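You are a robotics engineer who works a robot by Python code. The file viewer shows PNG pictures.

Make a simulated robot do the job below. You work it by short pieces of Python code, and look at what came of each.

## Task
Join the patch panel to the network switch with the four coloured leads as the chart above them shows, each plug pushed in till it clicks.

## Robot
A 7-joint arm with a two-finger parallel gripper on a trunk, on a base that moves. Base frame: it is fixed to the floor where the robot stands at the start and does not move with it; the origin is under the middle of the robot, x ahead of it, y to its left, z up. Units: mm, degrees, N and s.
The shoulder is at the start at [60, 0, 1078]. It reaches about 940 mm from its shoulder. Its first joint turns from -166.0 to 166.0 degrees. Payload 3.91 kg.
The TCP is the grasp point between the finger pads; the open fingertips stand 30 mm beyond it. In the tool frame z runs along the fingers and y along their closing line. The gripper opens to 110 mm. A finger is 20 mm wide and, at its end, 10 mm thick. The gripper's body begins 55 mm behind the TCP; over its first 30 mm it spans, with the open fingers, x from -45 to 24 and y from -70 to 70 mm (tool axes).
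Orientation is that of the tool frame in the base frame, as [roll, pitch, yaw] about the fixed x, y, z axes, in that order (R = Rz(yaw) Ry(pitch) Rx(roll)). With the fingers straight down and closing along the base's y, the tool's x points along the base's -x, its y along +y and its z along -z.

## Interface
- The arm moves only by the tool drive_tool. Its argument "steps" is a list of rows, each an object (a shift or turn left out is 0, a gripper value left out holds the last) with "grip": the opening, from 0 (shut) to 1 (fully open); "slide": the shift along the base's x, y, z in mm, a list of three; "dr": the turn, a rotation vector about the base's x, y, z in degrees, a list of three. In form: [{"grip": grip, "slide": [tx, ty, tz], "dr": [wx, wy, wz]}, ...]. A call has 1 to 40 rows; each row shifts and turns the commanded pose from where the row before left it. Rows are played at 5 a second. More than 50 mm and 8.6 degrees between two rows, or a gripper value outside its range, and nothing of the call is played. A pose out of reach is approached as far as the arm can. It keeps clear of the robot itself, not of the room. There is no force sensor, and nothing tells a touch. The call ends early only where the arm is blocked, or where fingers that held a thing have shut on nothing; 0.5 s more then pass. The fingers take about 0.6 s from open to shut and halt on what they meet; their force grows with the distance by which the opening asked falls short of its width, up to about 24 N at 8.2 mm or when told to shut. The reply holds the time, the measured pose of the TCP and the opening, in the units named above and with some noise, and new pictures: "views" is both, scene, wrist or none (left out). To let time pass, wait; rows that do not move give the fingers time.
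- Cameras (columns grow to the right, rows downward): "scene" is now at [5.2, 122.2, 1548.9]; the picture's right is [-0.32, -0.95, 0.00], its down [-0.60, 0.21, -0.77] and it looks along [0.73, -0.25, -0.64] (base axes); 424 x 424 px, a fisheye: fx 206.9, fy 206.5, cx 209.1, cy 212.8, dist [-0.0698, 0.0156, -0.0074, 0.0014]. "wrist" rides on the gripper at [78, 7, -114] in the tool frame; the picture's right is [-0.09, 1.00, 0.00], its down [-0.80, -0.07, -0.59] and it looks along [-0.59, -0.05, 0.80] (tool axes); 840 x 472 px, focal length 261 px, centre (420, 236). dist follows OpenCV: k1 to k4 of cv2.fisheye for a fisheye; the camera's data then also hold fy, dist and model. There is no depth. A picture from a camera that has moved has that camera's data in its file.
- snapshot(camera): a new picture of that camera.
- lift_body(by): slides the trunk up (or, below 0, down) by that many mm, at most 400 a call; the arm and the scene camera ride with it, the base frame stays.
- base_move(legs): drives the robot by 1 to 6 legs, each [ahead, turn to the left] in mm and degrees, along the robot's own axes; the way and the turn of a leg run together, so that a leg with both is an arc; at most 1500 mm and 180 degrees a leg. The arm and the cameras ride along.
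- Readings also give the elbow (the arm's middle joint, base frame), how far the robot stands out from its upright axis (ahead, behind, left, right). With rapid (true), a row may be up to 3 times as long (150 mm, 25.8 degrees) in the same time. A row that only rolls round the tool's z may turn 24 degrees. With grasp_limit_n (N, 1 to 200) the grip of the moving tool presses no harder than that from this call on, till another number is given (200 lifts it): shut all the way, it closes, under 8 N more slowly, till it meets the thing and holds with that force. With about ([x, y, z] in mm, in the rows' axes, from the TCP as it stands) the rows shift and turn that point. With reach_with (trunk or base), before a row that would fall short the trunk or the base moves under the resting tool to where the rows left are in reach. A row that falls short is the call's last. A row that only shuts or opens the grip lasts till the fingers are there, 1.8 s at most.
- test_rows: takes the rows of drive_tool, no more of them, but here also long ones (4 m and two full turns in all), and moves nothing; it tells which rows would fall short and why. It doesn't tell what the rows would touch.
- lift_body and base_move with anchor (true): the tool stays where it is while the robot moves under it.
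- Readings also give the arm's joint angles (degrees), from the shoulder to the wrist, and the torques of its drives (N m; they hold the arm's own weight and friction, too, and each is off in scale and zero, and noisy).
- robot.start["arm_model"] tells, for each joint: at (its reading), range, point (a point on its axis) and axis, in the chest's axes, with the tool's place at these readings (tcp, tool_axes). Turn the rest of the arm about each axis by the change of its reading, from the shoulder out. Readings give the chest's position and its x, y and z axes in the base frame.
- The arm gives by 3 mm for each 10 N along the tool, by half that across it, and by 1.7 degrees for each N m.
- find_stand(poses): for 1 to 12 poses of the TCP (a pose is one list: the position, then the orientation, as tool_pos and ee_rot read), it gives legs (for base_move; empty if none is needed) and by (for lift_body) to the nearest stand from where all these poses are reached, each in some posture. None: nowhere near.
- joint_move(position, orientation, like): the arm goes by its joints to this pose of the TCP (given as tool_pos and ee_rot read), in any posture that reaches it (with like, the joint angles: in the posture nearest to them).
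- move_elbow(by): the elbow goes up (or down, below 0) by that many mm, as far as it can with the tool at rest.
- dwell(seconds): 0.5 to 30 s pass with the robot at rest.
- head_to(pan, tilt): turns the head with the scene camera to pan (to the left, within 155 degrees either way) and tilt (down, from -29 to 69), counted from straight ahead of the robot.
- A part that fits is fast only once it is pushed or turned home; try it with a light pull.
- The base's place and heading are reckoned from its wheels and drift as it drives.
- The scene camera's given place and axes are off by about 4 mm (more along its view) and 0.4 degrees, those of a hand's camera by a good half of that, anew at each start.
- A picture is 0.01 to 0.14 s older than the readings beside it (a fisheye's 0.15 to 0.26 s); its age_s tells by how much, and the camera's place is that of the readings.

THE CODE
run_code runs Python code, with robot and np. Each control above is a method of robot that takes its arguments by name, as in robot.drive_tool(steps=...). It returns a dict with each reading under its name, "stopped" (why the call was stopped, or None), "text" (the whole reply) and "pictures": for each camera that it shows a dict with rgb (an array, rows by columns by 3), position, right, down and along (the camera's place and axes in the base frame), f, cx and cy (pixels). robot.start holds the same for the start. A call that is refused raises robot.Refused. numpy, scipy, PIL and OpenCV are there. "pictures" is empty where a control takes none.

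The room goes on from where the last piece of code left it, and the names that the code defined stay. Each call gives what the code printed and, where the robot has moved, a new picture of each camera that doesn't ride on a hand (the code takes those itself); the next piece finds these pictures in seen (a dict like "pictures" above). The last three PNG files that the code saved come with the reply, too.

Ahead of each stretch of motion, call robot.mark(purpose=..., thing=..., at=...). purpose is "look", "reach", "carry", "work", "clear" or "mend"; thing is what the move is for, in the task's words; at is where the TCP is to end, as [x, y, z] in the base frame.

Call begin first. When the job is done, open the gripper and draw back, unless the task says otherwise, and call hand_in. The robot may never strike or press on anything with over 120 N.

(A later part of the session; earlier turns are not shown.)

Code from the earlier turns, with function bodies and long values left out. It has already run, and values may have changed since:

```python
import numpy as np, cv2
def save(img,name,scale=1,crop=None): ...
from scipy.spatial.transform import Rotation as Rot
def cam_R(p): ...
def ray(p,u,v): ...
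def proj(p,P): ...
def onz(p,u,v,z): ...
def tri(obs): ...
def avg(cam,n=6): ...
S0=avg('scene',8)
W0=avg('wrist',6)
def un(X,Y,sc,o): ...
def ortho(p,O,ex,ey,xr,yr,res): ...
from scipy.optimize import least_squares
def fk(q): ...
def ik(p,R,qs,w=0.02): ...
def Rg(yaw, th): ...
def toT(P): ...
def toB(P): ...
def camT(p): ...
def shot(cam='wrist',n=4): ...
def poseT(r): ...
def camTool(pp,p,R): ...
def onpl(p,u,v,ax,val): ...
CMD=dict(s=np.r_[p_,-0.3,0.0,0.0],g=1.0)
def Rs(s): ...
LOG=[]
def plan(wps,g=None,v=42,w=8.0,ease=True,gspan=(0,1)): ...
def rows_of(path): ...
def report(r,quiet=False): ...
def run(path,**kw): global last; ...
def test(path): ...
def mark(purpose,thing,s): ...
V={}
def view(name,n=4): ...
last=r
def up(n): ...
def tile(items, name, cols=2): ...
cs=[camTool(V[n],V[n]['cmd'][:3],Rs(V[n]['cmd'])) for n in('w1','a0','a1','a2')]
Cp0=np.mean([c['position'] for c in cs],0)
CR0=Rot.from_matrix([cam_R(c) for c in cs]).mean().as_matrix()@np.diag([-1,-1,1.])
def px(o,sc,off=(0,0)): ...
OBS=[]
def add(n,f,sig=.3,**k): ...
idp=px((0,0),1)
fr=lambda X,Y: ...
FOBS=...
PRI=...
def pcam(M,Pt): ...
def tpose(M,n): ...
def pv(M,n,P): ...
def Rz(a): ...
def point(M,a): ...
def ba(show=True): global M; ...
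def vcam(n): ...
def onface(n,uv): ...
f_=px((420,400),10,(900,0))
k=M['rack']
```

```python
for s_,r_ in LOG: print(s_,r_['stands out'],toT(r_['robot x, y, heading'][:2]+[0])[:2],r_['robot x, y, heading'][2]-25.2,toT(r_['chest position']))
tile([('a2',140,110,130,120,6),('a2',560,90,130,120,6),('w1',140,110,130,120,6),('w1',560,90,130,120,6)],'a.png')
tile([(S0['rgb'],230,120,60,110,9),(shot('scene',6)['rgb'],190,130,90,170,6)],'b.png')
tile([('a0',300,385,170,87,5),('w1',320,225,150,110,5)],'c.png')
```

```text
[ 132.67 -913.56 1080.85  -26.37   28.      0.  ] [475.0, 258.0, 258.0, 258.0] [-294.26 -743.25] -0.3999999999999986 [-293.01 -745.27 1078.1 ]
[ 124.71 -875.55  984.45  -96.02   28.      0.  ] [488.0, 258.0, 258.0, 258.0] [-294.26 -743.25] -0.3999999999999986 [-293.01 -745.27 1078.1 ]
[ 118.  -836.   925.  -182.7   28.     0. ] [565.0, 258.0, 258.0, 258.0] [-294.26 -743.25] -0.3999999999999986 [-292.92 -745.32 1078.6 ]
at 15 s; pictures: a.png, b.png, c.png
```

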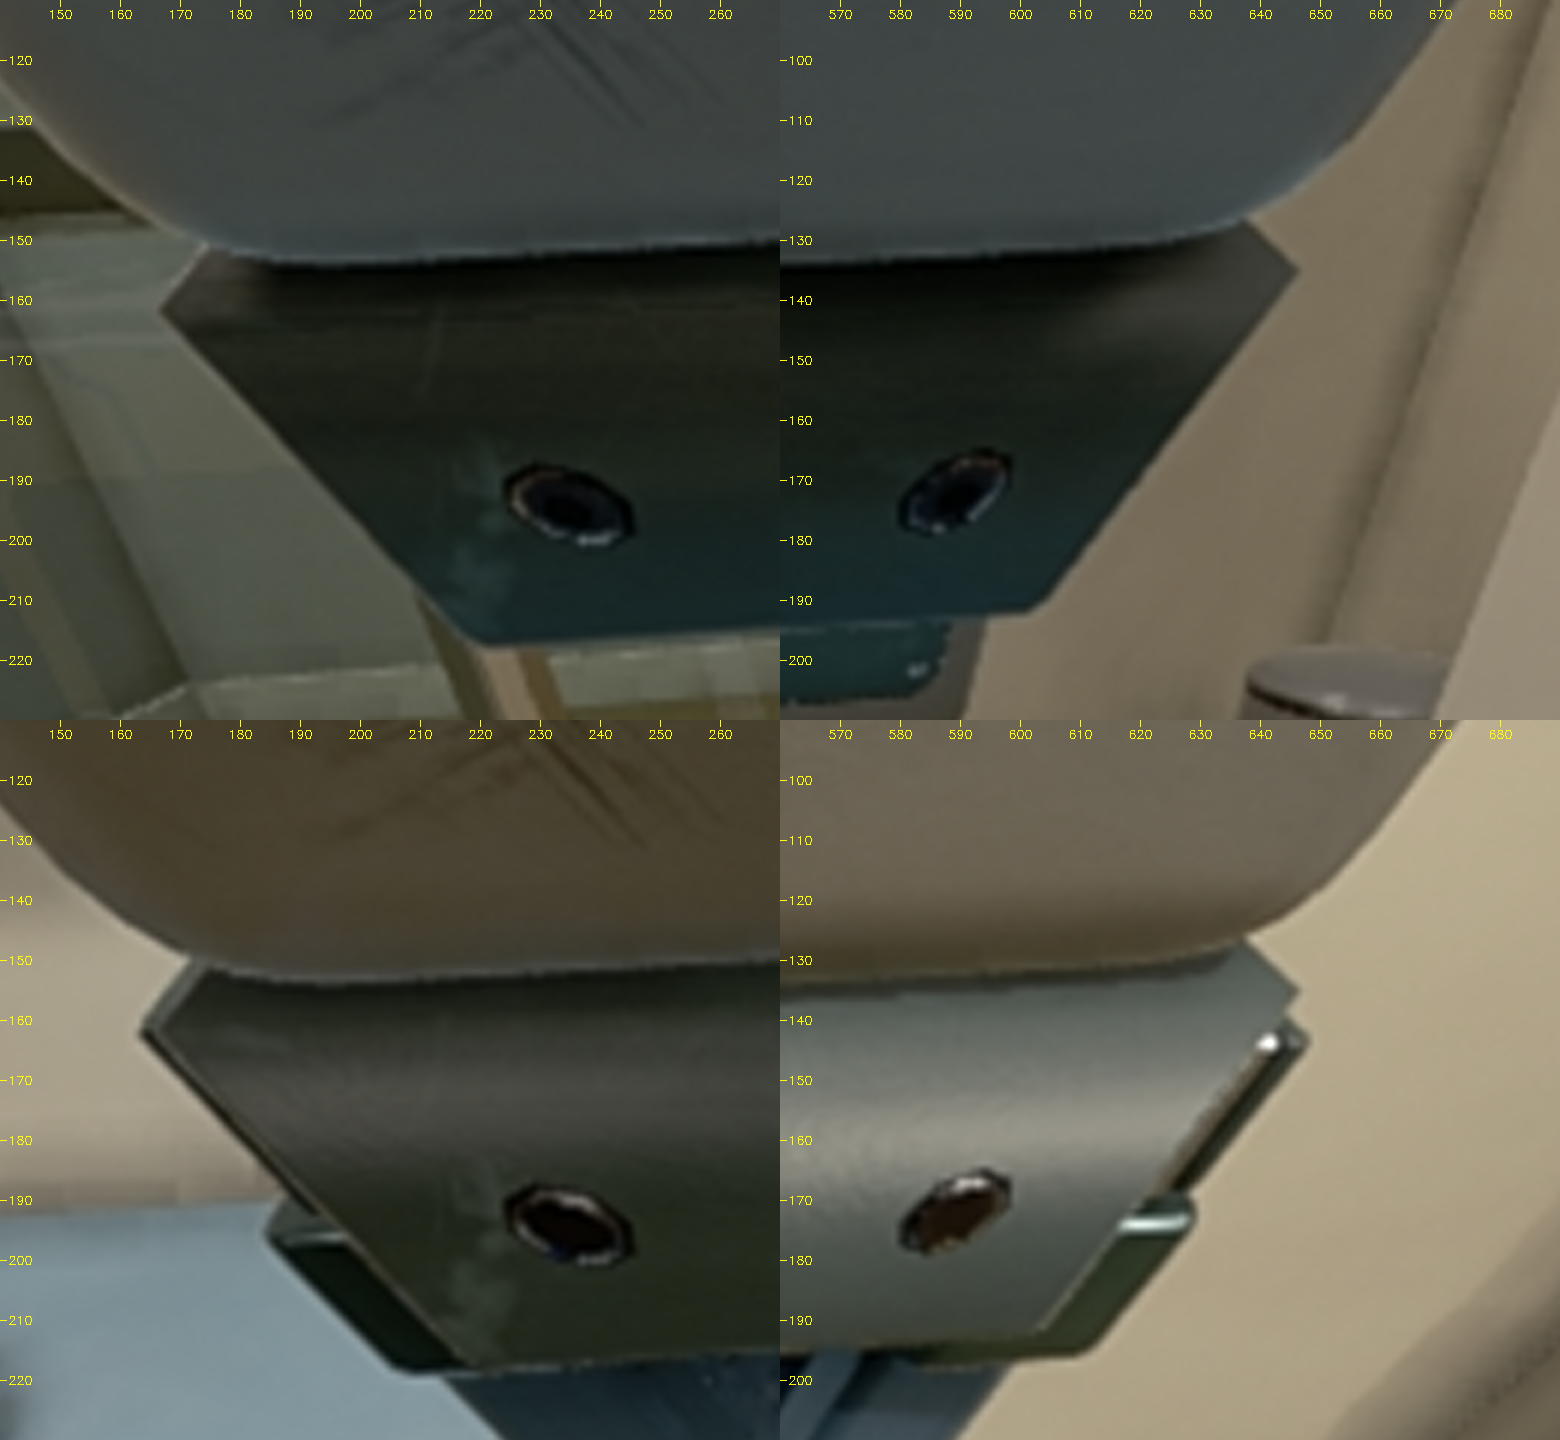

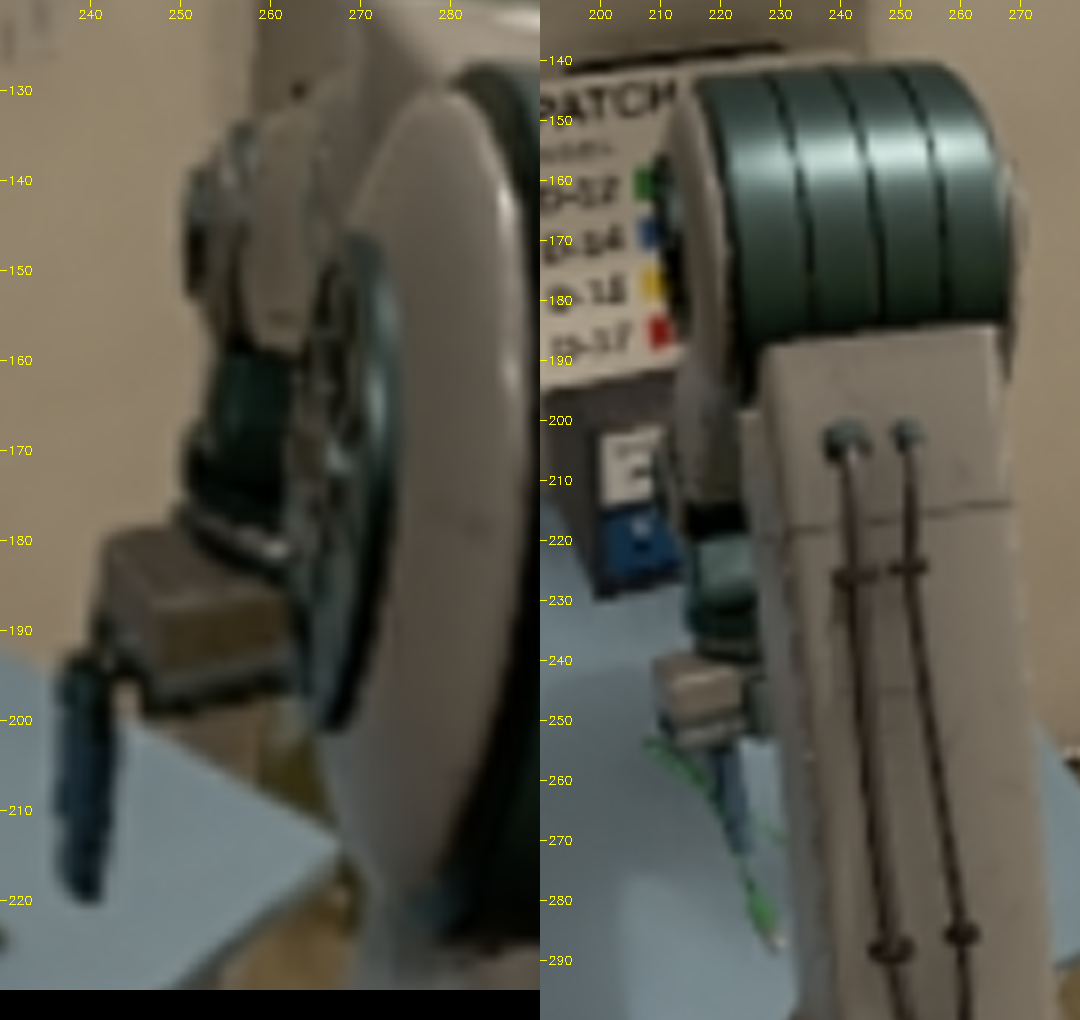

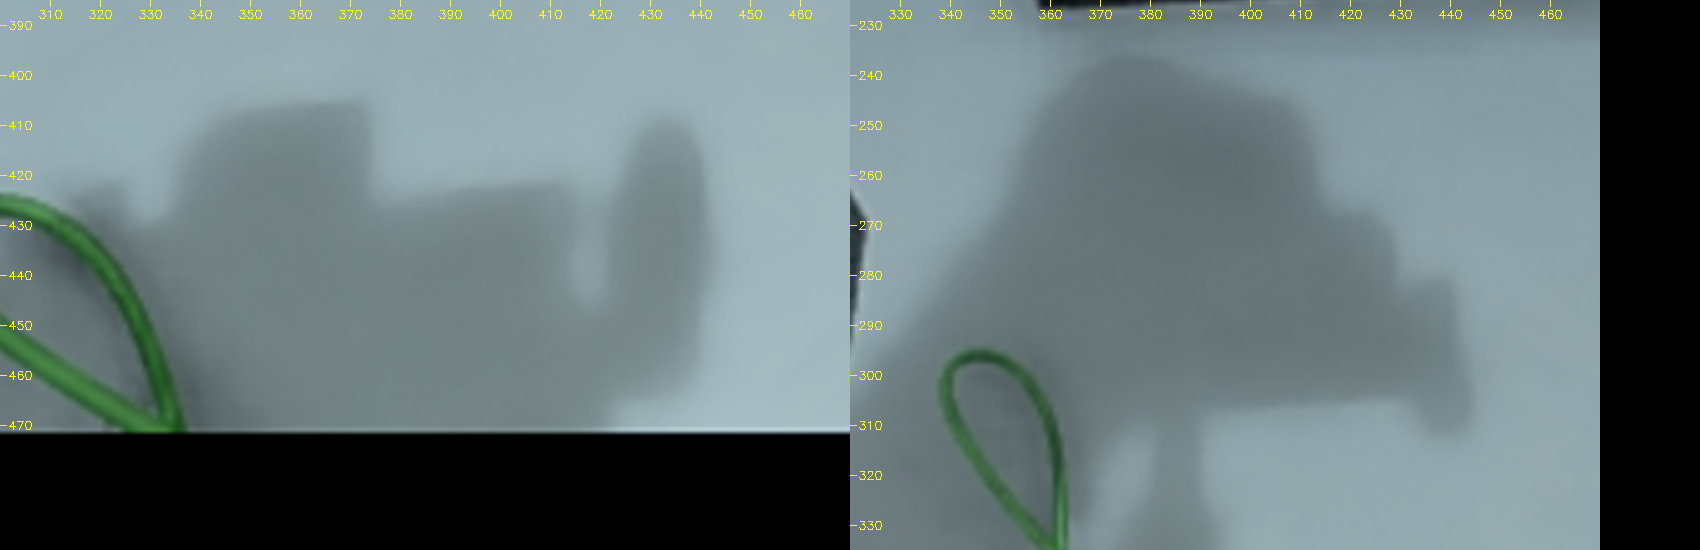

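```python
def grasp_pose(g,th,back=None,clear=1.5):
    t=np.radians(th);n=Rz(g[2])[:,0]
    back=10*np.cos(t)+30*np.sin(t)+3.5 if back is None else back
    p=np.r_[g[:2],M['zt'][0]+clear+10*np.sin(t)+30*np.cos(t)]-n*back
    return np.r_[p,g[2],th,0]
gp=grasp_pose(M['g2'],30);gp[3]-=360;print(gp)
mark('reach','green lead, first plug',gp)
run(plan([gp+[3,0,24,0,0,0]],v=30))
view('a3')
def box(c,R,x0,x1,w,h):
    P=lambda x,y,z:c+R@np.array([x,y*w/2,z*h/2])
    return [np.array([P(x,1,1),P(x,-1,1),P(x,-1,-1),P(x,1,-1),P(x,1,1)]) for x in(x0,x1)]+[np.array([P(x0,y,z),P(x1,y,z)]) for y in(1,-1) for z in(1,-1)]
def ovg(n,g,col=(255,0,255)):
    L,W,H,N,hn=M['dim'];c=np.r_[g[:2],M['zt'][0]+H/2]
    return [(pv(M,n,l),col) for l in box(c,Rz(g[2]),-L,0,W,H)]
tile([('a3',360,270,150,110,9)],'a.png')
tile([('a3',360,270,150,110,6,ovg('a3',M['g2'])+ovg('a3',M['g1']))],'b.png')
tile([('a3',0,0,840,472,1.5)],'c.png')
```

```text
[ 113.13 -876.31  834.27 -181.9    30.      0.  ]
t 16.2 cmd [ 116.13 -876.31  858.27 -181.9    30.      0.  ] err [-0.74 -1.35  0.23] [-0.09 -0.1  -0.05] open 29.9 
   q [2.2, 43.7, -17.7, 112.0, 4.8, 54.8, 159.6] tau [-1.1, -27.8, -0.54, -2.21, -0.08, 0.54, 0.01] stop None {"joints allow a turn about the tool's z of": [70.0, -360.0]}
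at 16 s; pictures: scene, a.png, b.png, c.png
```

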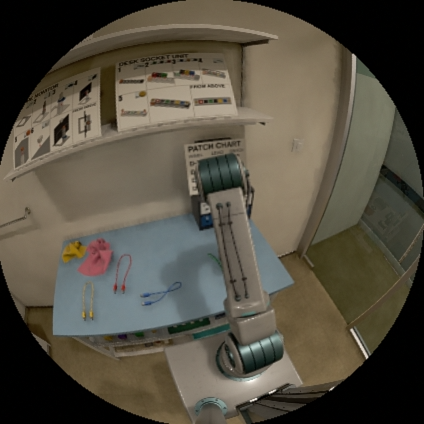

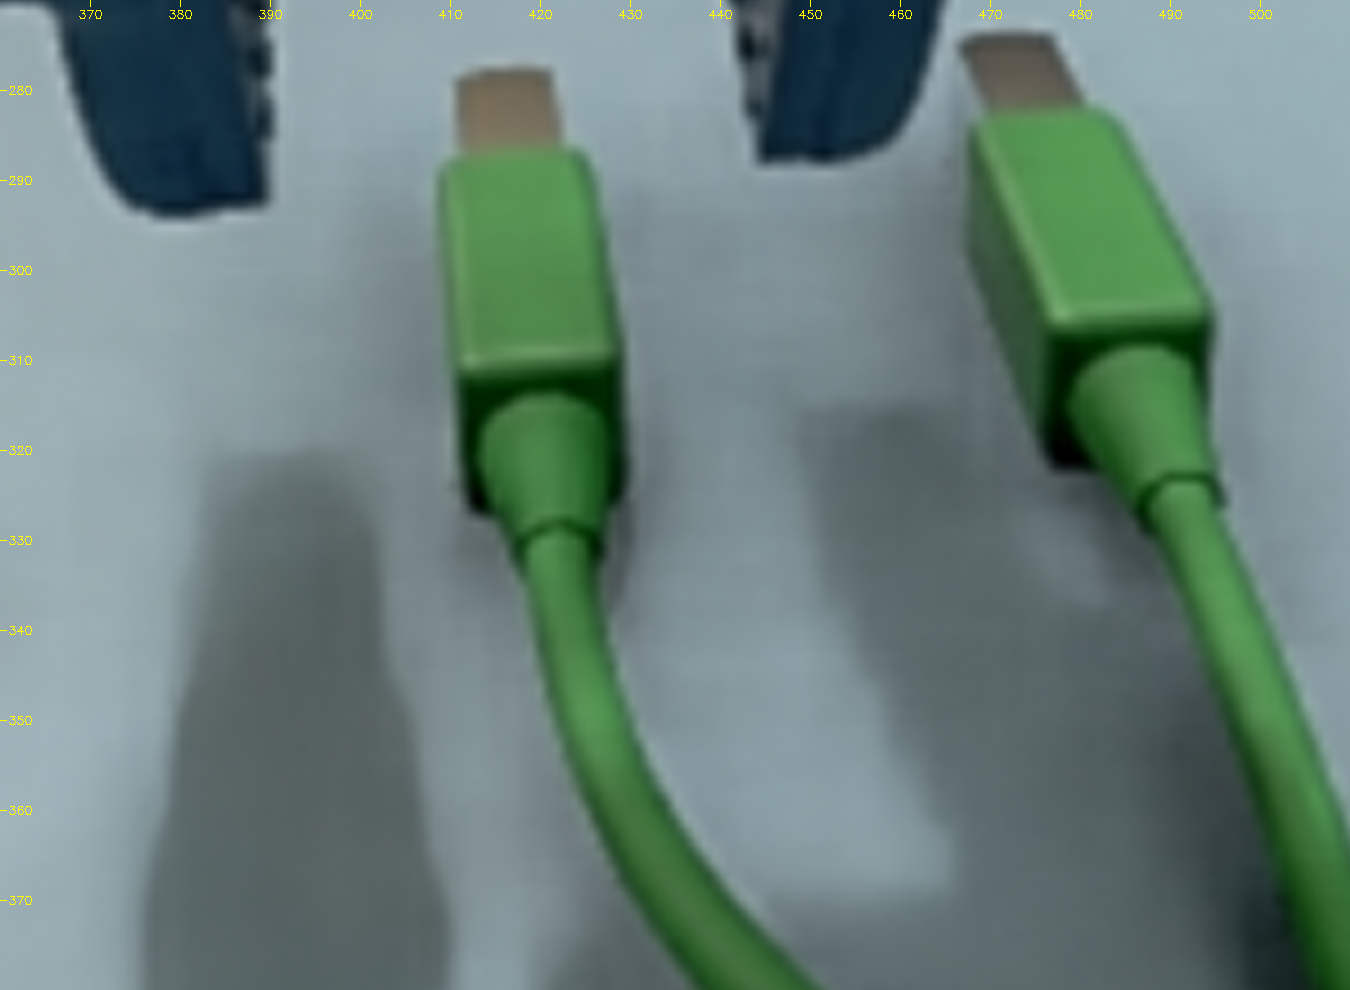

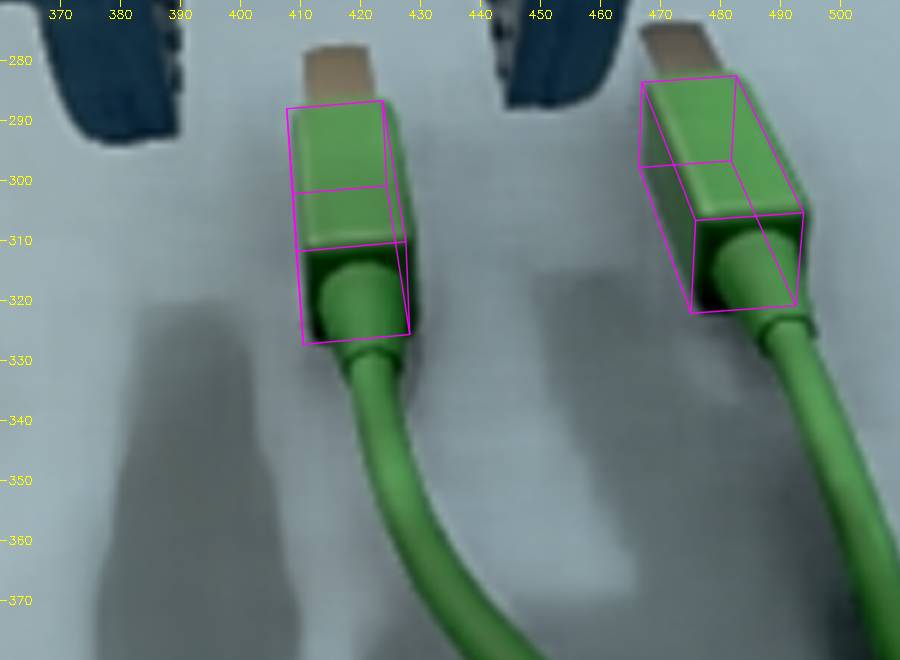

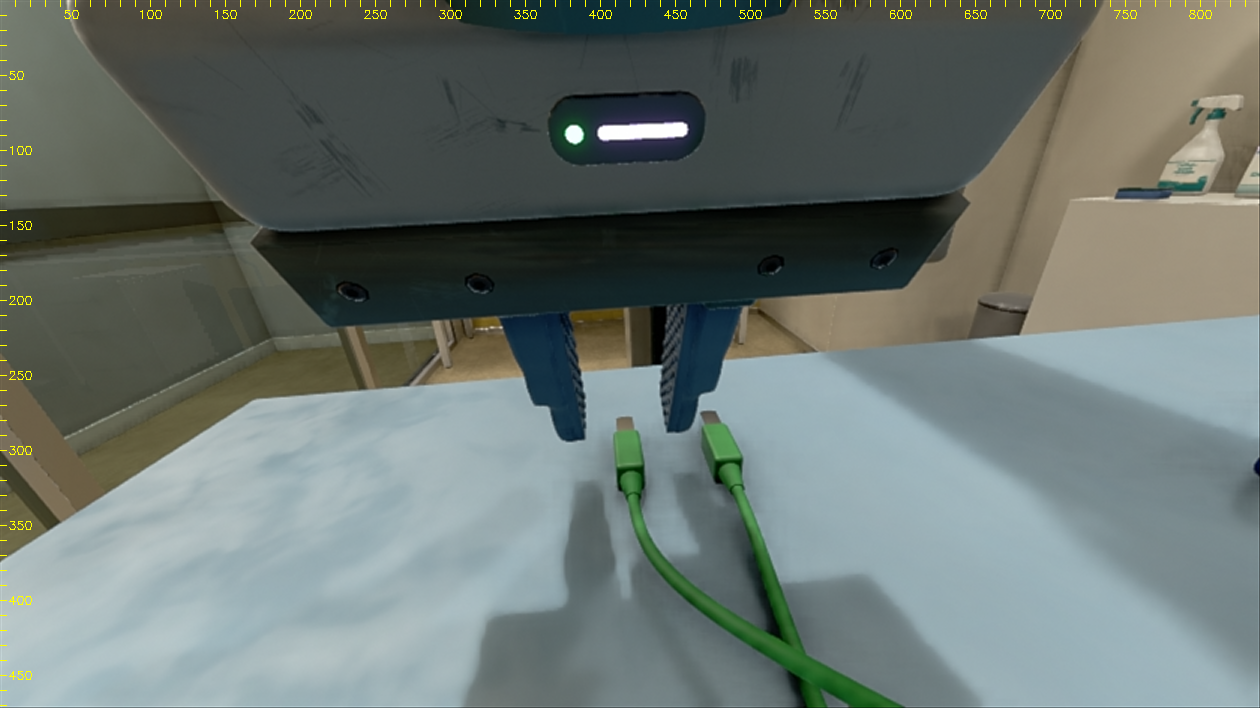

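```python
f_=px((360,270),9)
add('a3',f_,.5,g2flt=(440,156),g2frt=(588,145),g2blt=(455,372),g2brt=(622,361),g2bld=(466,516),g2brd=(627,503),g2tip=(503,68),g1flt=(969,116),g1frt=(1116,105),g1blt=(1048,327),g1brt=(1215,316),g1bld=(1048,468),g1tip=(1007,33))
FOBS[2]=(1,-14.95,f_(758,163));FOBS[0]=(1,14.95,f_(269,206))
ba()
gp=grasp_pose(M['g2'],30);gp[3]-=360;print(gp)
run(plan([gp],v=16))
view('a4')
def grip(g,**kw): return run([(CMD['s'].copy(),g)],**kw)
grip(0)
view('a5')
tile([('a4',360,225,150,110,6),('a5',360,225,150,110,6)],'a.png')
```

```text
cp [  73.76    4.91 -109.46] +- [0.76 0.68 1.18]
cw [0.16 0.11 0.22] +- [0.21 0.23 0.18]
f [261.77] +- [1.04]
k1 [0.] +- [0.]
rack [ 432.52 -863.82  855.28   -1.13   41.62   79.28] +- [1.76 1.48 1.32 0.3  0.27 0.52]
zt [802.18] +- [1.09]
cl [ 436.15 -825.51] +- [1.8 1.7]
cr [  431.08 -1111.05] +- [2. 2.]
tc [  -10.81 -1104.62] +- [1.67 1.83]
g1 [  88.44 -834.83  176.24] +- [0.68 0.44 0.46]
g2 [  86.28 -875.07  177.96] +- [0.64 0.36 0.4 ]
dim [24.41 10.91 11.93 13.61  4.82] +- [0.22 0.15 0.24 0.33 0.37]
fin [ 9.69 29.61  0.6 ] +- [0.26 0.95 0.3 ]
off [-0.07 -0.04  0.03] +- [0.17 0.18 0.18]
d_a0 [ 0.23  0.11  0.14  0.02 -0.13  0.03] +- [0.49 0.46 0.47 0.1  0.1  0.09]
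d_a1 [-0.25  0.26 -0.02  0.05  0.08 -0.07] +- [0.42 0.44 0.42 0.1  0.1  0.09]
d_a2 [ 0.04 -0.1  -0.15  0.04 -0.03  0.05] +- [0.41 0.39 0.44 0.11 0.12 0.11]
d_a3 [-0.11 -0.4   0.05 -0.02 -0.01  0.03] +- [0.43 0.38 0.45 0.11 0.12 0.12]
d_w1 [ 0.09  0.11 -0.02  0.03 -0.01 -0.06] +- [0.46 0.45 0.47 0.1  0.09 0.09]
k1 [1.48] rms 0.42028444213255084 fingers [ 0.3  -0.23 -0.5  -0.46  0.08 -0.06  0.91  3.7  -0.09  0.29 -0.07 -0.97  0.21  0.08  0.58 -0.48]
[ 113.43 -876.03  834.67 -182.04   30.      0.  ]
t 17.3 cmd [ 113.43 -876.03  834.67 -182.04   30.      0.  ] err [-0.93 -0.26 -0.17] [-0.09  0.    0.09] open 29.9 
   q [0.0, 47.0, -20.3, 112.0, 8.4, 52.4, 156.8] tau [-1.52, -27.65, -1.34, -1.95, -0.18, 0.68, 0.03] stop None {"joints allow a turn about the tool's z of": [60.0, -360.0]}
t 18.2 cmd [ 113.43 -876.03  834.67 -182.04   30.      0.  ] err [-0.98 -0.13 -0.17] [-0.09  0.   -0.01] open 11.0 
   q [0.0, 47.0, -20.3, 112.0, 8.4, 52.3, 156.9] tau [-0.78, -27.45, -0.86, -2.08, -0.1, 0.64, -0.02] stop None {"joints allow a turn about the tool's z of": [60.0, -360.0]}
at 18 s; pictures: scene, a.png
```

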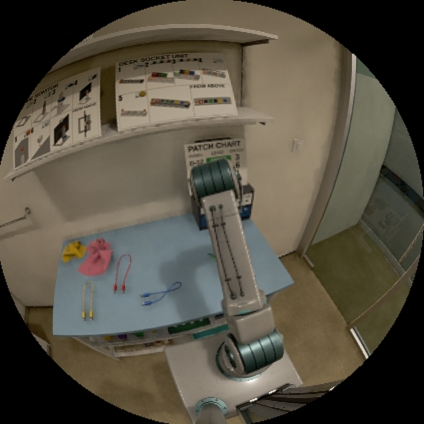

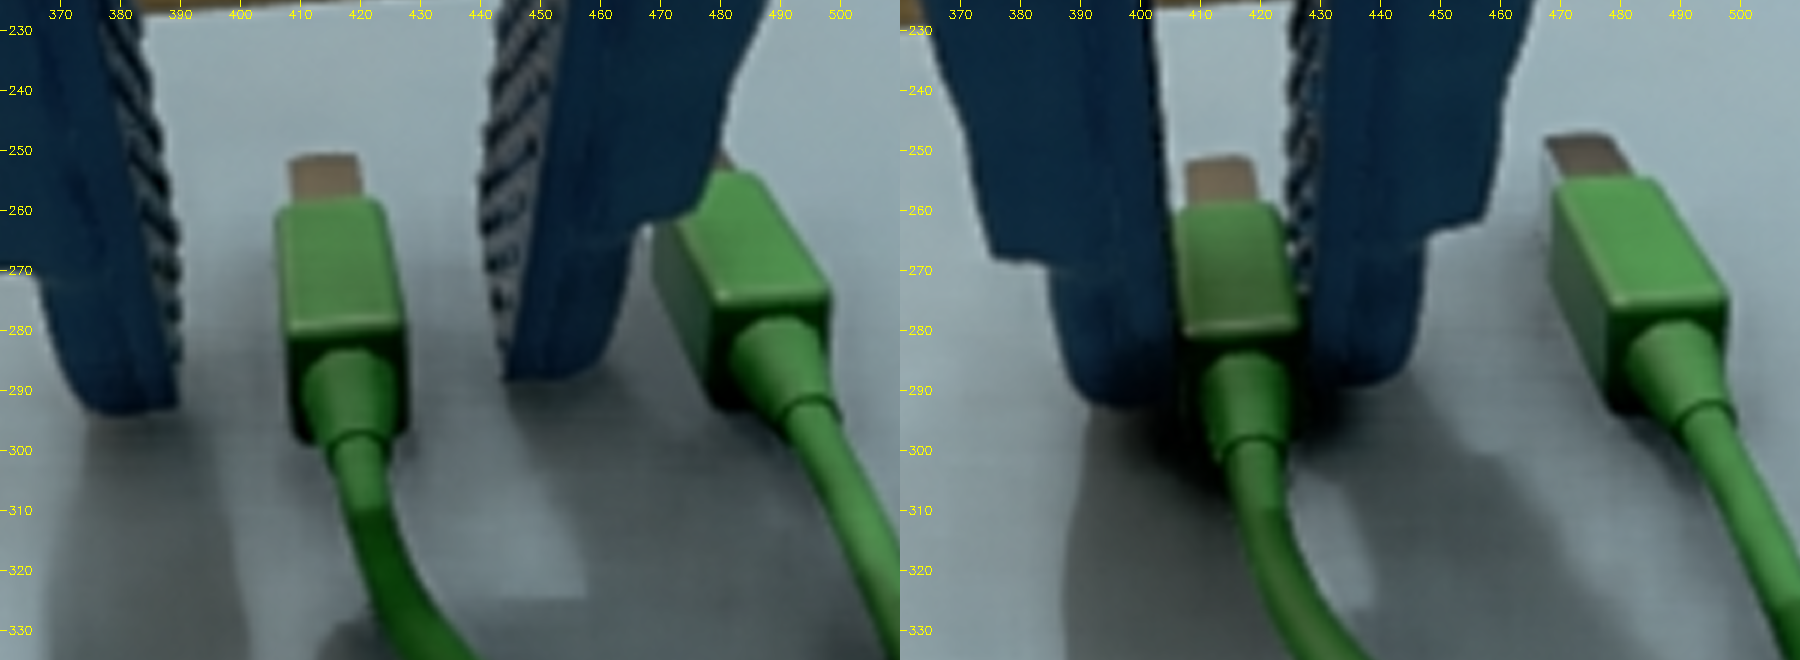

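```python
def port(a): return point(M,a)
mark('carry','green lead to switch port 3',port('L3')-[27,-26,0])
pa=plan([[128,-882,885,-174,30],[235,-940,950,-70,30]])
test(pa)
run(pa[:7]);view('b0');sa=shot('scene',3)
run(pa[7:]);view('b1');sb=shot('scene',3);print(last['stands out'],toT(last['robot x, y, heading'][:2]+[0]))
tile([('b0',0,130,840,342,1.5),('b1',0,130,840,342,1.5)],'a.png',1)
tile([(sa['rgb'],180,190,110,120,6),(sb['rgb'],180,190,110,120,6)],'b.png')
```

```text
16 every row is in reach
t 20.1 cmd [ 179.31 -906.46  929.8  -135.27   30.      0.  ] err [-0.15  1.33 -0.3 ] [-0.01  0.13  0.12] open 11.0 
   q [-6.4, 37.5, -21.3, 107.4, -15.1, 54.8, 132.8] tau [-1.46, -27.05, -1.23, -3.48, -0.33, 0.6, 0.01] stop None {"joints allow a turn about the tool's z of": [110.0, -340.0]}
t 22.2 cmd [ 235. -940.  950.  -70.   30.    0.] err [-2.09 -1.47  0.2 ] [ 0.06  0.12 -0.25] open 11.0 
   q [-1.9, 29.3, -17.4, 117.1, -43.7, 24.3, 96.3] tau [-1.44, -24.87, -0.76, -3.35, -0.22, 0.18, 0.03] stop None {"joints allow a turn about the tool's z of": [170.0, -290.0]}
[578.0, 258.0, 258.0, 258.0] [-294.26 -743.25    0.  ]
at 22 s; pictures: scene, a.png, b.png
```

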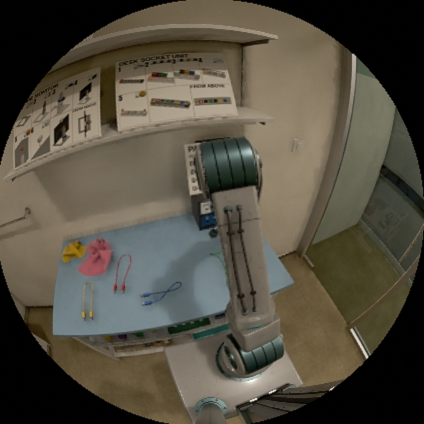

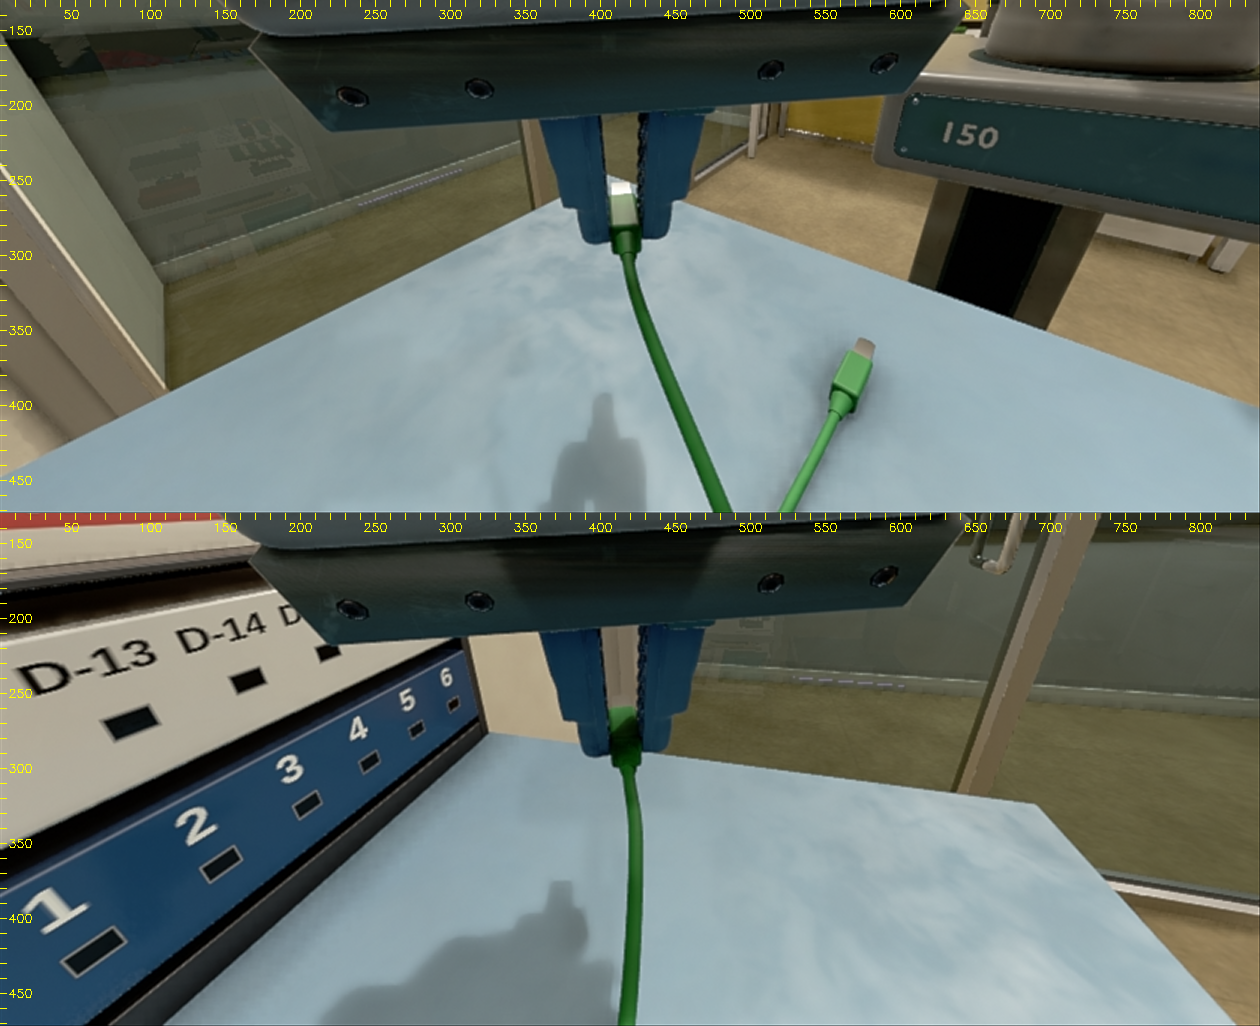

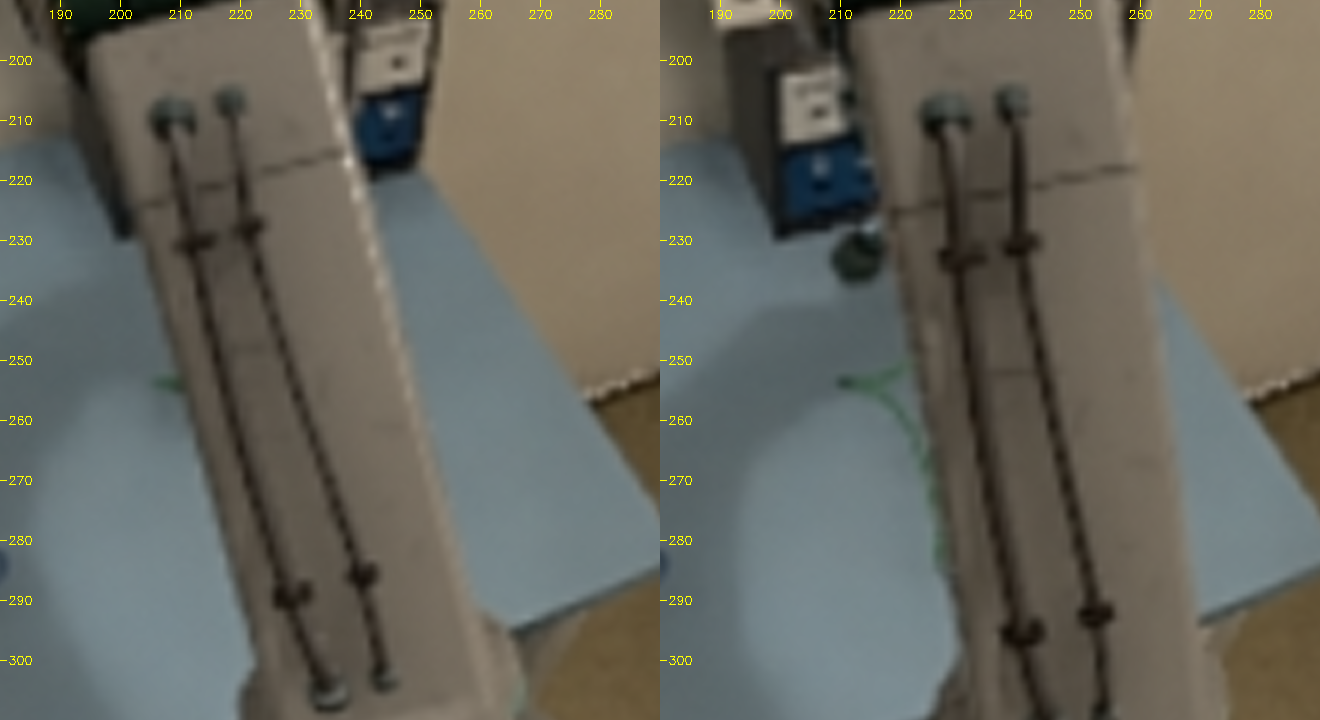

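```python
from scipy.special import erf
def face(n,yr=(-45,255),zr=(-135,60),res=.25):
    k=M['rack'];return ortho(vcam(n),k[:3],-Rz(k[3])[:,1],[0,0,-1],yr,zr,res)
def findport(n,a):
    c=vcam(n);P=port(a);ex=-Rz(M['rack'][3])[:,1];ez=np.array([0,0,-1.])
    im=ortho(c,P,ex,ez,(-13,13.01),(-10,10.01),.25);X,Y=np.meshgrid(np.arange(-13,13.01,.25),np.arange(-10,10.01,.25))
    def rect(x,w,h): 
        return .25*(erf((X-x[0]+w/2)/x[2])-erf((X-x[0]-w/2)/x[2]))*(erf((Y-x[1]+h/2)/x[3])-erf((Y-x[1]-h/2)/x[3]))
    def f(x):
        A=np.stack([np.ones(X.size),X.ravel(),Y.ravel(),rect(x,12.6,8.8).ravel()]+([rect(x,14.2,10.4).ravel()] if a[0]=='L' else []),1);b=im.reshape(-1,3)
        return (A@np.linalg.lstsq(A,b,rcond=None)[0]-b).ravel()
    x0=min(([dx,dy,.8,.8] for dx in(-2,0,2) for dy in(-2,0,2)),key=lambda x:(f(x)**2).sum())
    s=least_squares(f,x0,bounds=([-6,-5,.2,.2],[6,5,3,3]))
    return proj(c,P+ex*s.x[0]+ez*s.x[1])[0],s.x,np.sqrt(np.mean(s.fun**2))
def addports(n,names):
    global OBS
    for a in names:
        uv,x,rms=findport(n,a);print(n,a,uv,x,round(rms,1))
        OBS=[o for o in OBS if (o[0],o[1])!=(n,a)]+[(n,a,uv,.2)]
addports('b1',['L1','L2','L3','L4','L5','L6','U2','U3'])
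addports('a1',['L4','L5','L6','U5','U6'])
del FOBS[3]
add('a4',px((360,225),6),.5,g2flt=(275,209),g2frt=(383,199),g2blt=(287,334),g2brt=(406,324),g2bld=(293,444),g2brd=(409,432),g2tip=(323,155),g1blt=(713,304),g1brt=(833,294),g1bld=(709,410))
ba()
print(np.mean([poseT(b)[0]-a[:3] for a,b in LOG],0))
tile([('b1',380,235,75,75,10),('a5',380,235,75,75,10)],'a.png')
```

```text
b1 L1 [ 63.35 421.84] [-0.54 -1.43  0.46  0.58] 5.9
b1 L2 [147.75 363.65] [-0.74 -1.43  0.57  0.75] 5.4
b1 L3 [205.02 324.18] [-0.95 -1.43  0.83  0.9 ] 5.3
b1 L4 [246.36 295.63] [-1.25 -1.47  1.18  1.1 ] 4.7
b1 L5 [277.69 274.06] [-1.55 -1.45  1.64  1.29] 4.9
b1 L6 [302.18 257.21] [-1.96 -1.41  1.9   1.56] 5.1
b1 U2 [ 87.79 269.48] [-0.77 -0.94  0.73  0.82] 6.7
b1 U3 [165.51 241.23] [-0.98 -0.9   0.8   0.91] 4.5
a1 L4 [ 75.13 355.92] [-0.49 -0.48  0.91  0.89] 5.2
a1 L5 [114.58 323.46] [-0.39 -0.48  1.15  1.04] 5.1
a1 L6 [144.72 298.68] [-0.32 -0.47  1.58  1.29] 5.5
a1 U5 [ 68.49 259.24] [-0.45 -0.49  1.    1.01] 5.5
a1 U6 [108.37 239.95] [-0.39 -0.47  1.12  1.12] 4.1
cp [  73.97    4.79 -110.32] +- [0.67 0.6  1.01]
cw [0.19 0.04 0.15] +- [0.19 0.21 0.17]
f [261.42] +- [0.9]
k1 [0.] +- [0.]
rack [ 434.49 -862.85  855.17   -1.02   41.85   79.78] +- [1.26 1.05 1.09 0.23 0.23 0.39]
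zt [802.04] +- [0.89]
cl [ 437.8  -824.28] +- [1.55 1.29]
cr [  433.37 -1111.17] +- [1.54 1.56]
tc [  -10.64 -1105.81] +- [1.42 1.56]
g1 [  88.41 -834.57  176.3 ] +- [0.58 0.4  0.42]
g2 [  86.33 -874.98  178.03] +- [0.55 0.31 0.32]
dim [24.49 11.02 12.01 13.66  4.89] +- [0.2  0.12 0.19 0.32 0.32]
fin [ 9.53 29.48  0.89] +- [0.26 0.96 0.3 ]
off [-0.07 -0.05  0.02] +- [0.16 0.18 0.17]
d_a0 [ 0.39  0.14  0.24  0.04 -0.22  0.04] +- [0.52 0.45 0.48 0.09 0.11 0.09]
d_a1 [-0.04  0.03 -0.01  0.09  0.06 -0.03] +- [0.38 0.36 0.39 0.09 0.08 0.08]
d_a2 [-0.02  0.11 -0.19  0.06 -0.03  0.03] +- [0.4  0.35 0.44 0.11 0.11 0.11]
d_a3 [-0.04 -0.33 -0.24 -0.03 -0.02  0.03] +- [0.39 0.31 0.38 0.11 0.12 0.11]
d_a4 [ 0.06 -0.14  0.2   0.    0.01  0.01] +- [0.41 0.3  0.4  0.11 0.12 0.12]
d_b1 [-0.55  0.11 -0.12  0.05  0.04 -0.03] +- [0.5  0.43 0.42 0.08 0.1  0.1 ]
d_w1 [ 0.16  0.07  0.12  0.02 -0.07 -0.06] +- [0.46 0.45 0.47 0.1  0.09 0.09]
k1 [0.69] rms 0.4154110217169141 fingers [-0.02 -0.23 -0.72  0.18  0.4  -0.04 -0.18  0.45  0.09 -0.23  0.4  -0.08  0.72  0.05]
[-0.7  -0.12  0.12]
at 22 s; pictures: a.png
```

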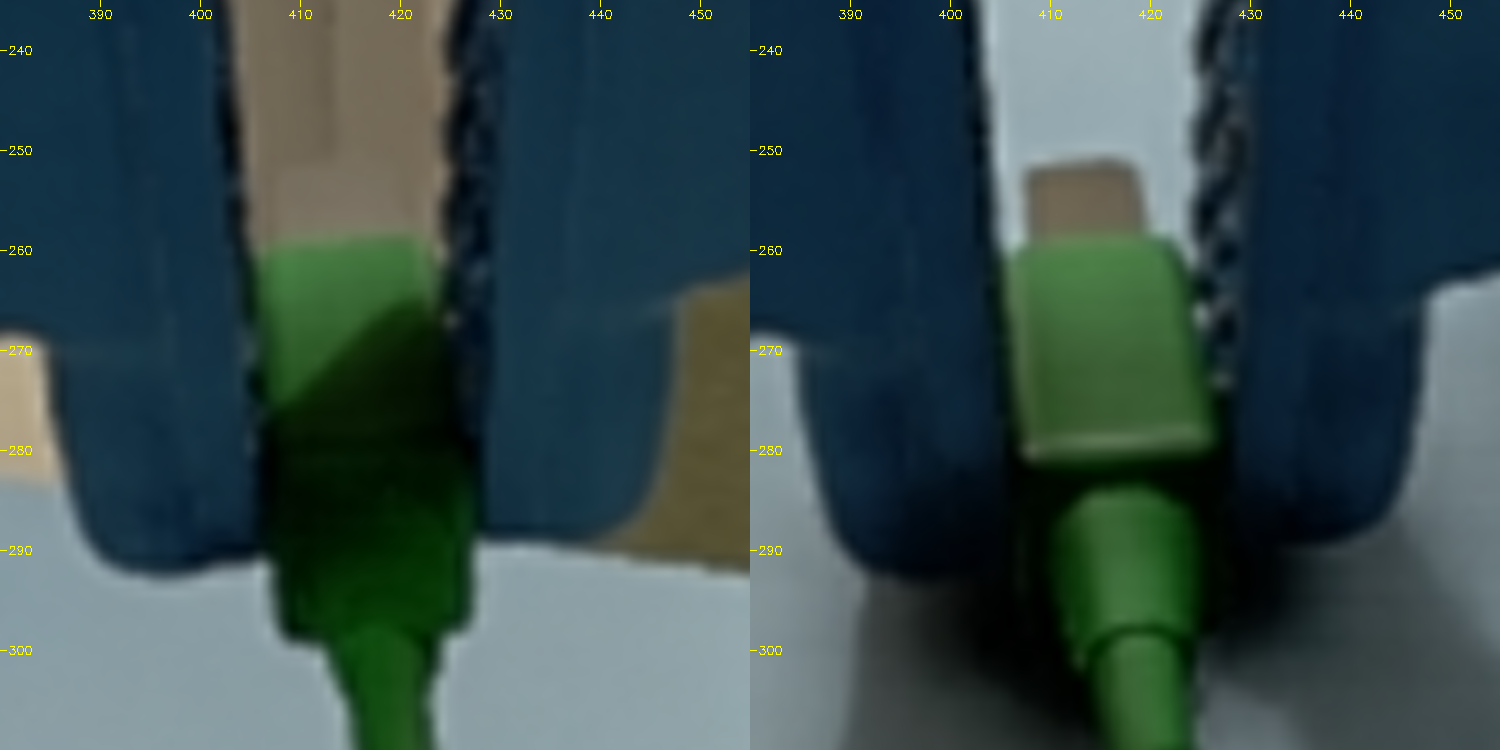

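```python
def Rs(s): return Rot.from_euler('xyz',[s[5],s[6] if len(s)>6 else 0,s[3]],degrees=True).as_matrix()@Rg(0,s[4])
CMD['s']=np.r_[CMD['s'],0]
p,R=tpose(M,'a4');pb=(np.r_[M['g2'][:2],M['zt'][0]+M['dim'][2]/2]-p)@R;print(pb,Rg(0,30)@pb);pb[1]=0
HOLD=dict(p=pb,lean=30.)
def at_port(a,d,dy=0,dz=0,roll=0,pitch=0,dyaw=0):
    k=M['rack'];s=np.r_[0,0,0,k[3]+dyaw,HOLD['lean'],roll,pitch]
    s[:3]=port(a)+Rz(k[3])@[-d,dy,dz]-Rs(s)@HOLD['p'];return s
def clearance(path):
    out=[]
    for s,g in path:
        R=Rs(s);B=np.array([[x,y,z] for x in(-24,24) for y in(-55,55) for z in(-55,-105)]+[[-45,y,z] for y in(-25,25) for z in(-55,-90)]+[[x,y*(g*55+(16 if g==0 else 11)),30] for x in(-10,10) for y in(-1,1)])@R.T+s[:3]
        w=s[:3]-205*R[:,2];c=s[:3]+R@[82,7,-120]
        out.append([B[:,2].min()-M['zt'][0],w[2]-59-M['zt'][0],c[2]-22-M['zt'][0],M['rack'][0]-B[:,0].max(),M['rack'][0]-w[0]-59,M['rack'][0]-c[0]-22])
    print('min clear bench(body,wrist,cam) face(body,wrist,cam)',np.min(out,0))
s1=at_port('L3',55,dz=24,roll=-86.5,pitch=.7)
pa=plan([s1]);test(pa);clearance(pa);clearance([(at_port('L3',0,roll=-86.5,pitch=.7),0)])
run(pa);view('c0');sb=shot('scene',3)
def ovh(col=(255,0,255)):
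    L,W,H,N,hn=M['dim'];R=Rg(0,HOLD['lean']).T
    if HOLD.get('flat'): return [(pcam(M,l),col) for l in box(HOLD['p'],R,-L,0,H,W)+box(HOLD['p'],R,0,12,11.5,8)]
    return [(pcam(M,l),col) for l in box(HOLD['p'],R,-L,0,W,H)+box(HOLD['p'],R,0,12,8,11.5)]
def ovp(n,names=None,col=(0,255,255)):
    return [(pv(M,n,box(port(a),Rz(M['rack'][3]),0,0,12.6,8.8)[0]),col) for a in (names or [r+str(i) for r in'LU' for i in range(1,7)])]
tile([('c0',0,0,840,472,2,ovp('c0'))],'a.png')
tile([(sb['rgb'],150,130,140,200,5)],'b.png')
```

```text
[-10.09  -0.27  36.83] [ 27.16  -0.27 -26.85]
16 every row is in reach
min clear bench(body,wrist,cam) face(body,wrist,cam) [ 26.98  32.2   55.56  59.69  92.94 191.03]
min clear bench(body,wrist,cam) face(body,wrist,cam) [  2.98   8.2   31.56   4.7   68.34 136.04]
t 25.7 cmd [ 351.36 -918.28  881.14   -1.02   30.    -86.5     0.7 ] err [ 0.56  0.72 -0.44] [-0.08 -0.23 -0.03] open 11.0 
   q [-24.8, 68.4, -30.1, 101.8, -101.5, 56.9, 85.7] tau [-1.6, -31.3, -3.72, -1.55, -0.05, 1.31, -0.04] stop None {"joints allow a turn about the tool's z of": [90.0, -260.0]}
at 26 s; pictures: scene, a.png, b.png
```

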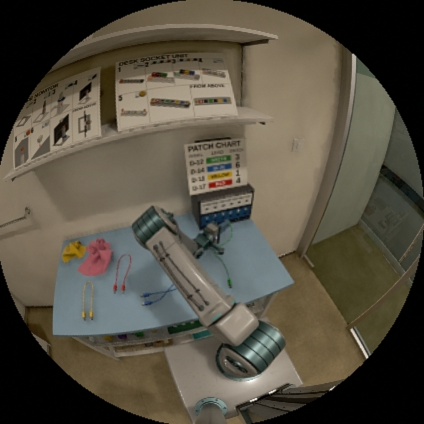

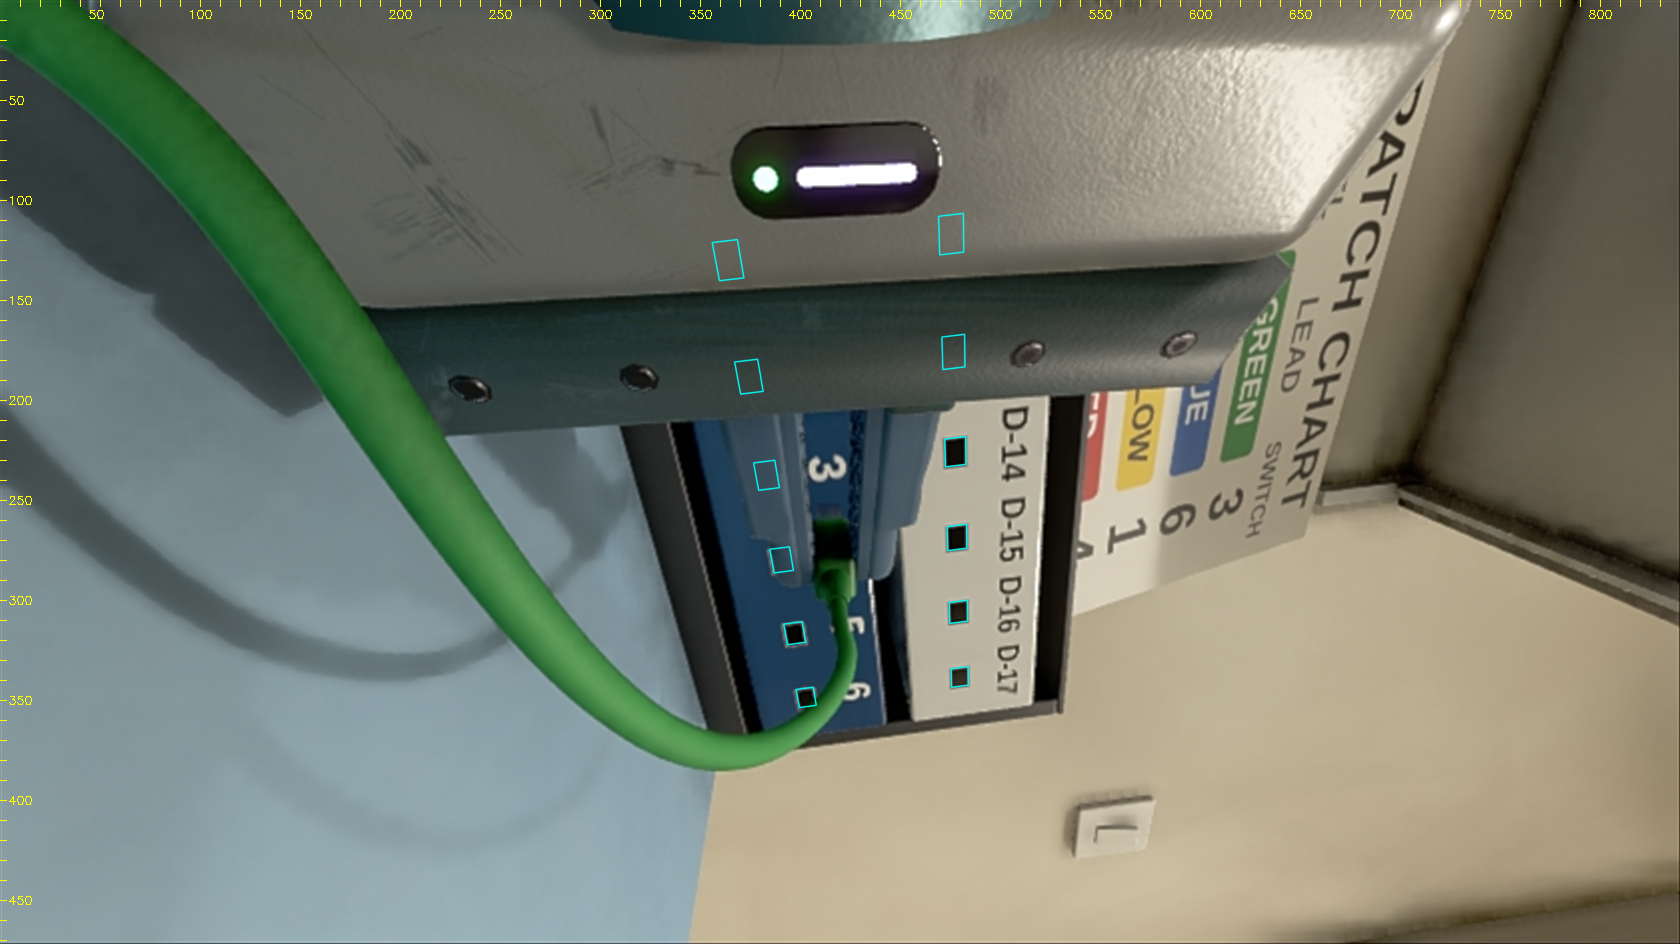

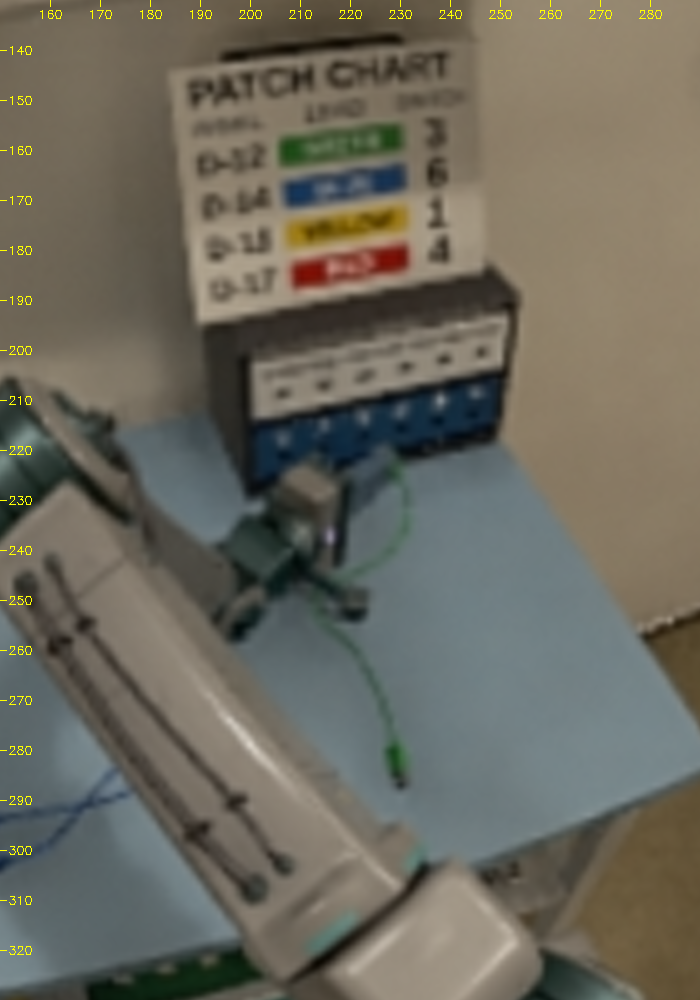

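```python
print(toT(last['elbow']))
addports('c0',['L5','U3','U4','U5','U6']);ba(False);print(M['rack'],M['zt'],M['cp'],M['d_c0'])
p,R=tpose(M,'a4');pb=(np.r_[M['g2'][:2],M['zt'][0]+M['dim'][2]/2]-p)@R;print(Rg(0,30)@pb);pb[1]=0;HOLD['p']=pb
KW=dict(roll=-86.5,pitch=.7)
run(plan([at_port('L3',32,dz=5,**KW),at_port('L3',22,**KW)],v=14));view('c1')
tile([('c1',0,0,840,472,2,ovp('c1'))],'a.png')
g_=lambda n:255*(up(n)/255).clip(0,1)**.55
tile([(g_('c1'),380,225,75,85,10),(g_('c1'),380,225,75,85,10,ovp('c1')+ovh())],'b.png')
```

```text
[ 108.81 -610.76 1189.2 ]
c0 L5 [397.13 317.08] [0.82 0.13 1.28 1.02] 5.2
c0 U3 [477.43 226.16] [0.41 0.06 0.87 0.92] 11.8
c0 U4 [478.22 268.95] [0.42 0.09 0.99 1.01] 4.2
c0 U5 [478.93 306.12] [0.48 0.09 1.04 0.94] 5.1
c0 U6 [479.55 338.68] [0.53 0.1  1.13 1.04] 6.2
[ 434.56 -863.25  855.21   -1.09   41.87   79.79] [802.08] [  73.85    4.93 -110.16] [ 0.04  0.01 -0.02  0.   -0.04 -0.01]
[ 27.15  -0.28 -26.83]
t 27.2 cmd [ 384.35 -919.27  857.18   -1.09   30.    -86.5     0.7 ] err [ 0.22  1.36 -0.78] [ 0.01 -0.4  -0.06] open 11.0 
   q [-22.4, 73.1, -28.9, 92.8, -98.6, 56.6, 81.2] tau [-1.21, -33.28, -3.34, -1.72, -0.19, 1.12, 0.01] stop None {"joints allow a turn about the tool's z of": [90.0, -250.0]}
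at 27 s; pictures: scene, a.png, b.png
```

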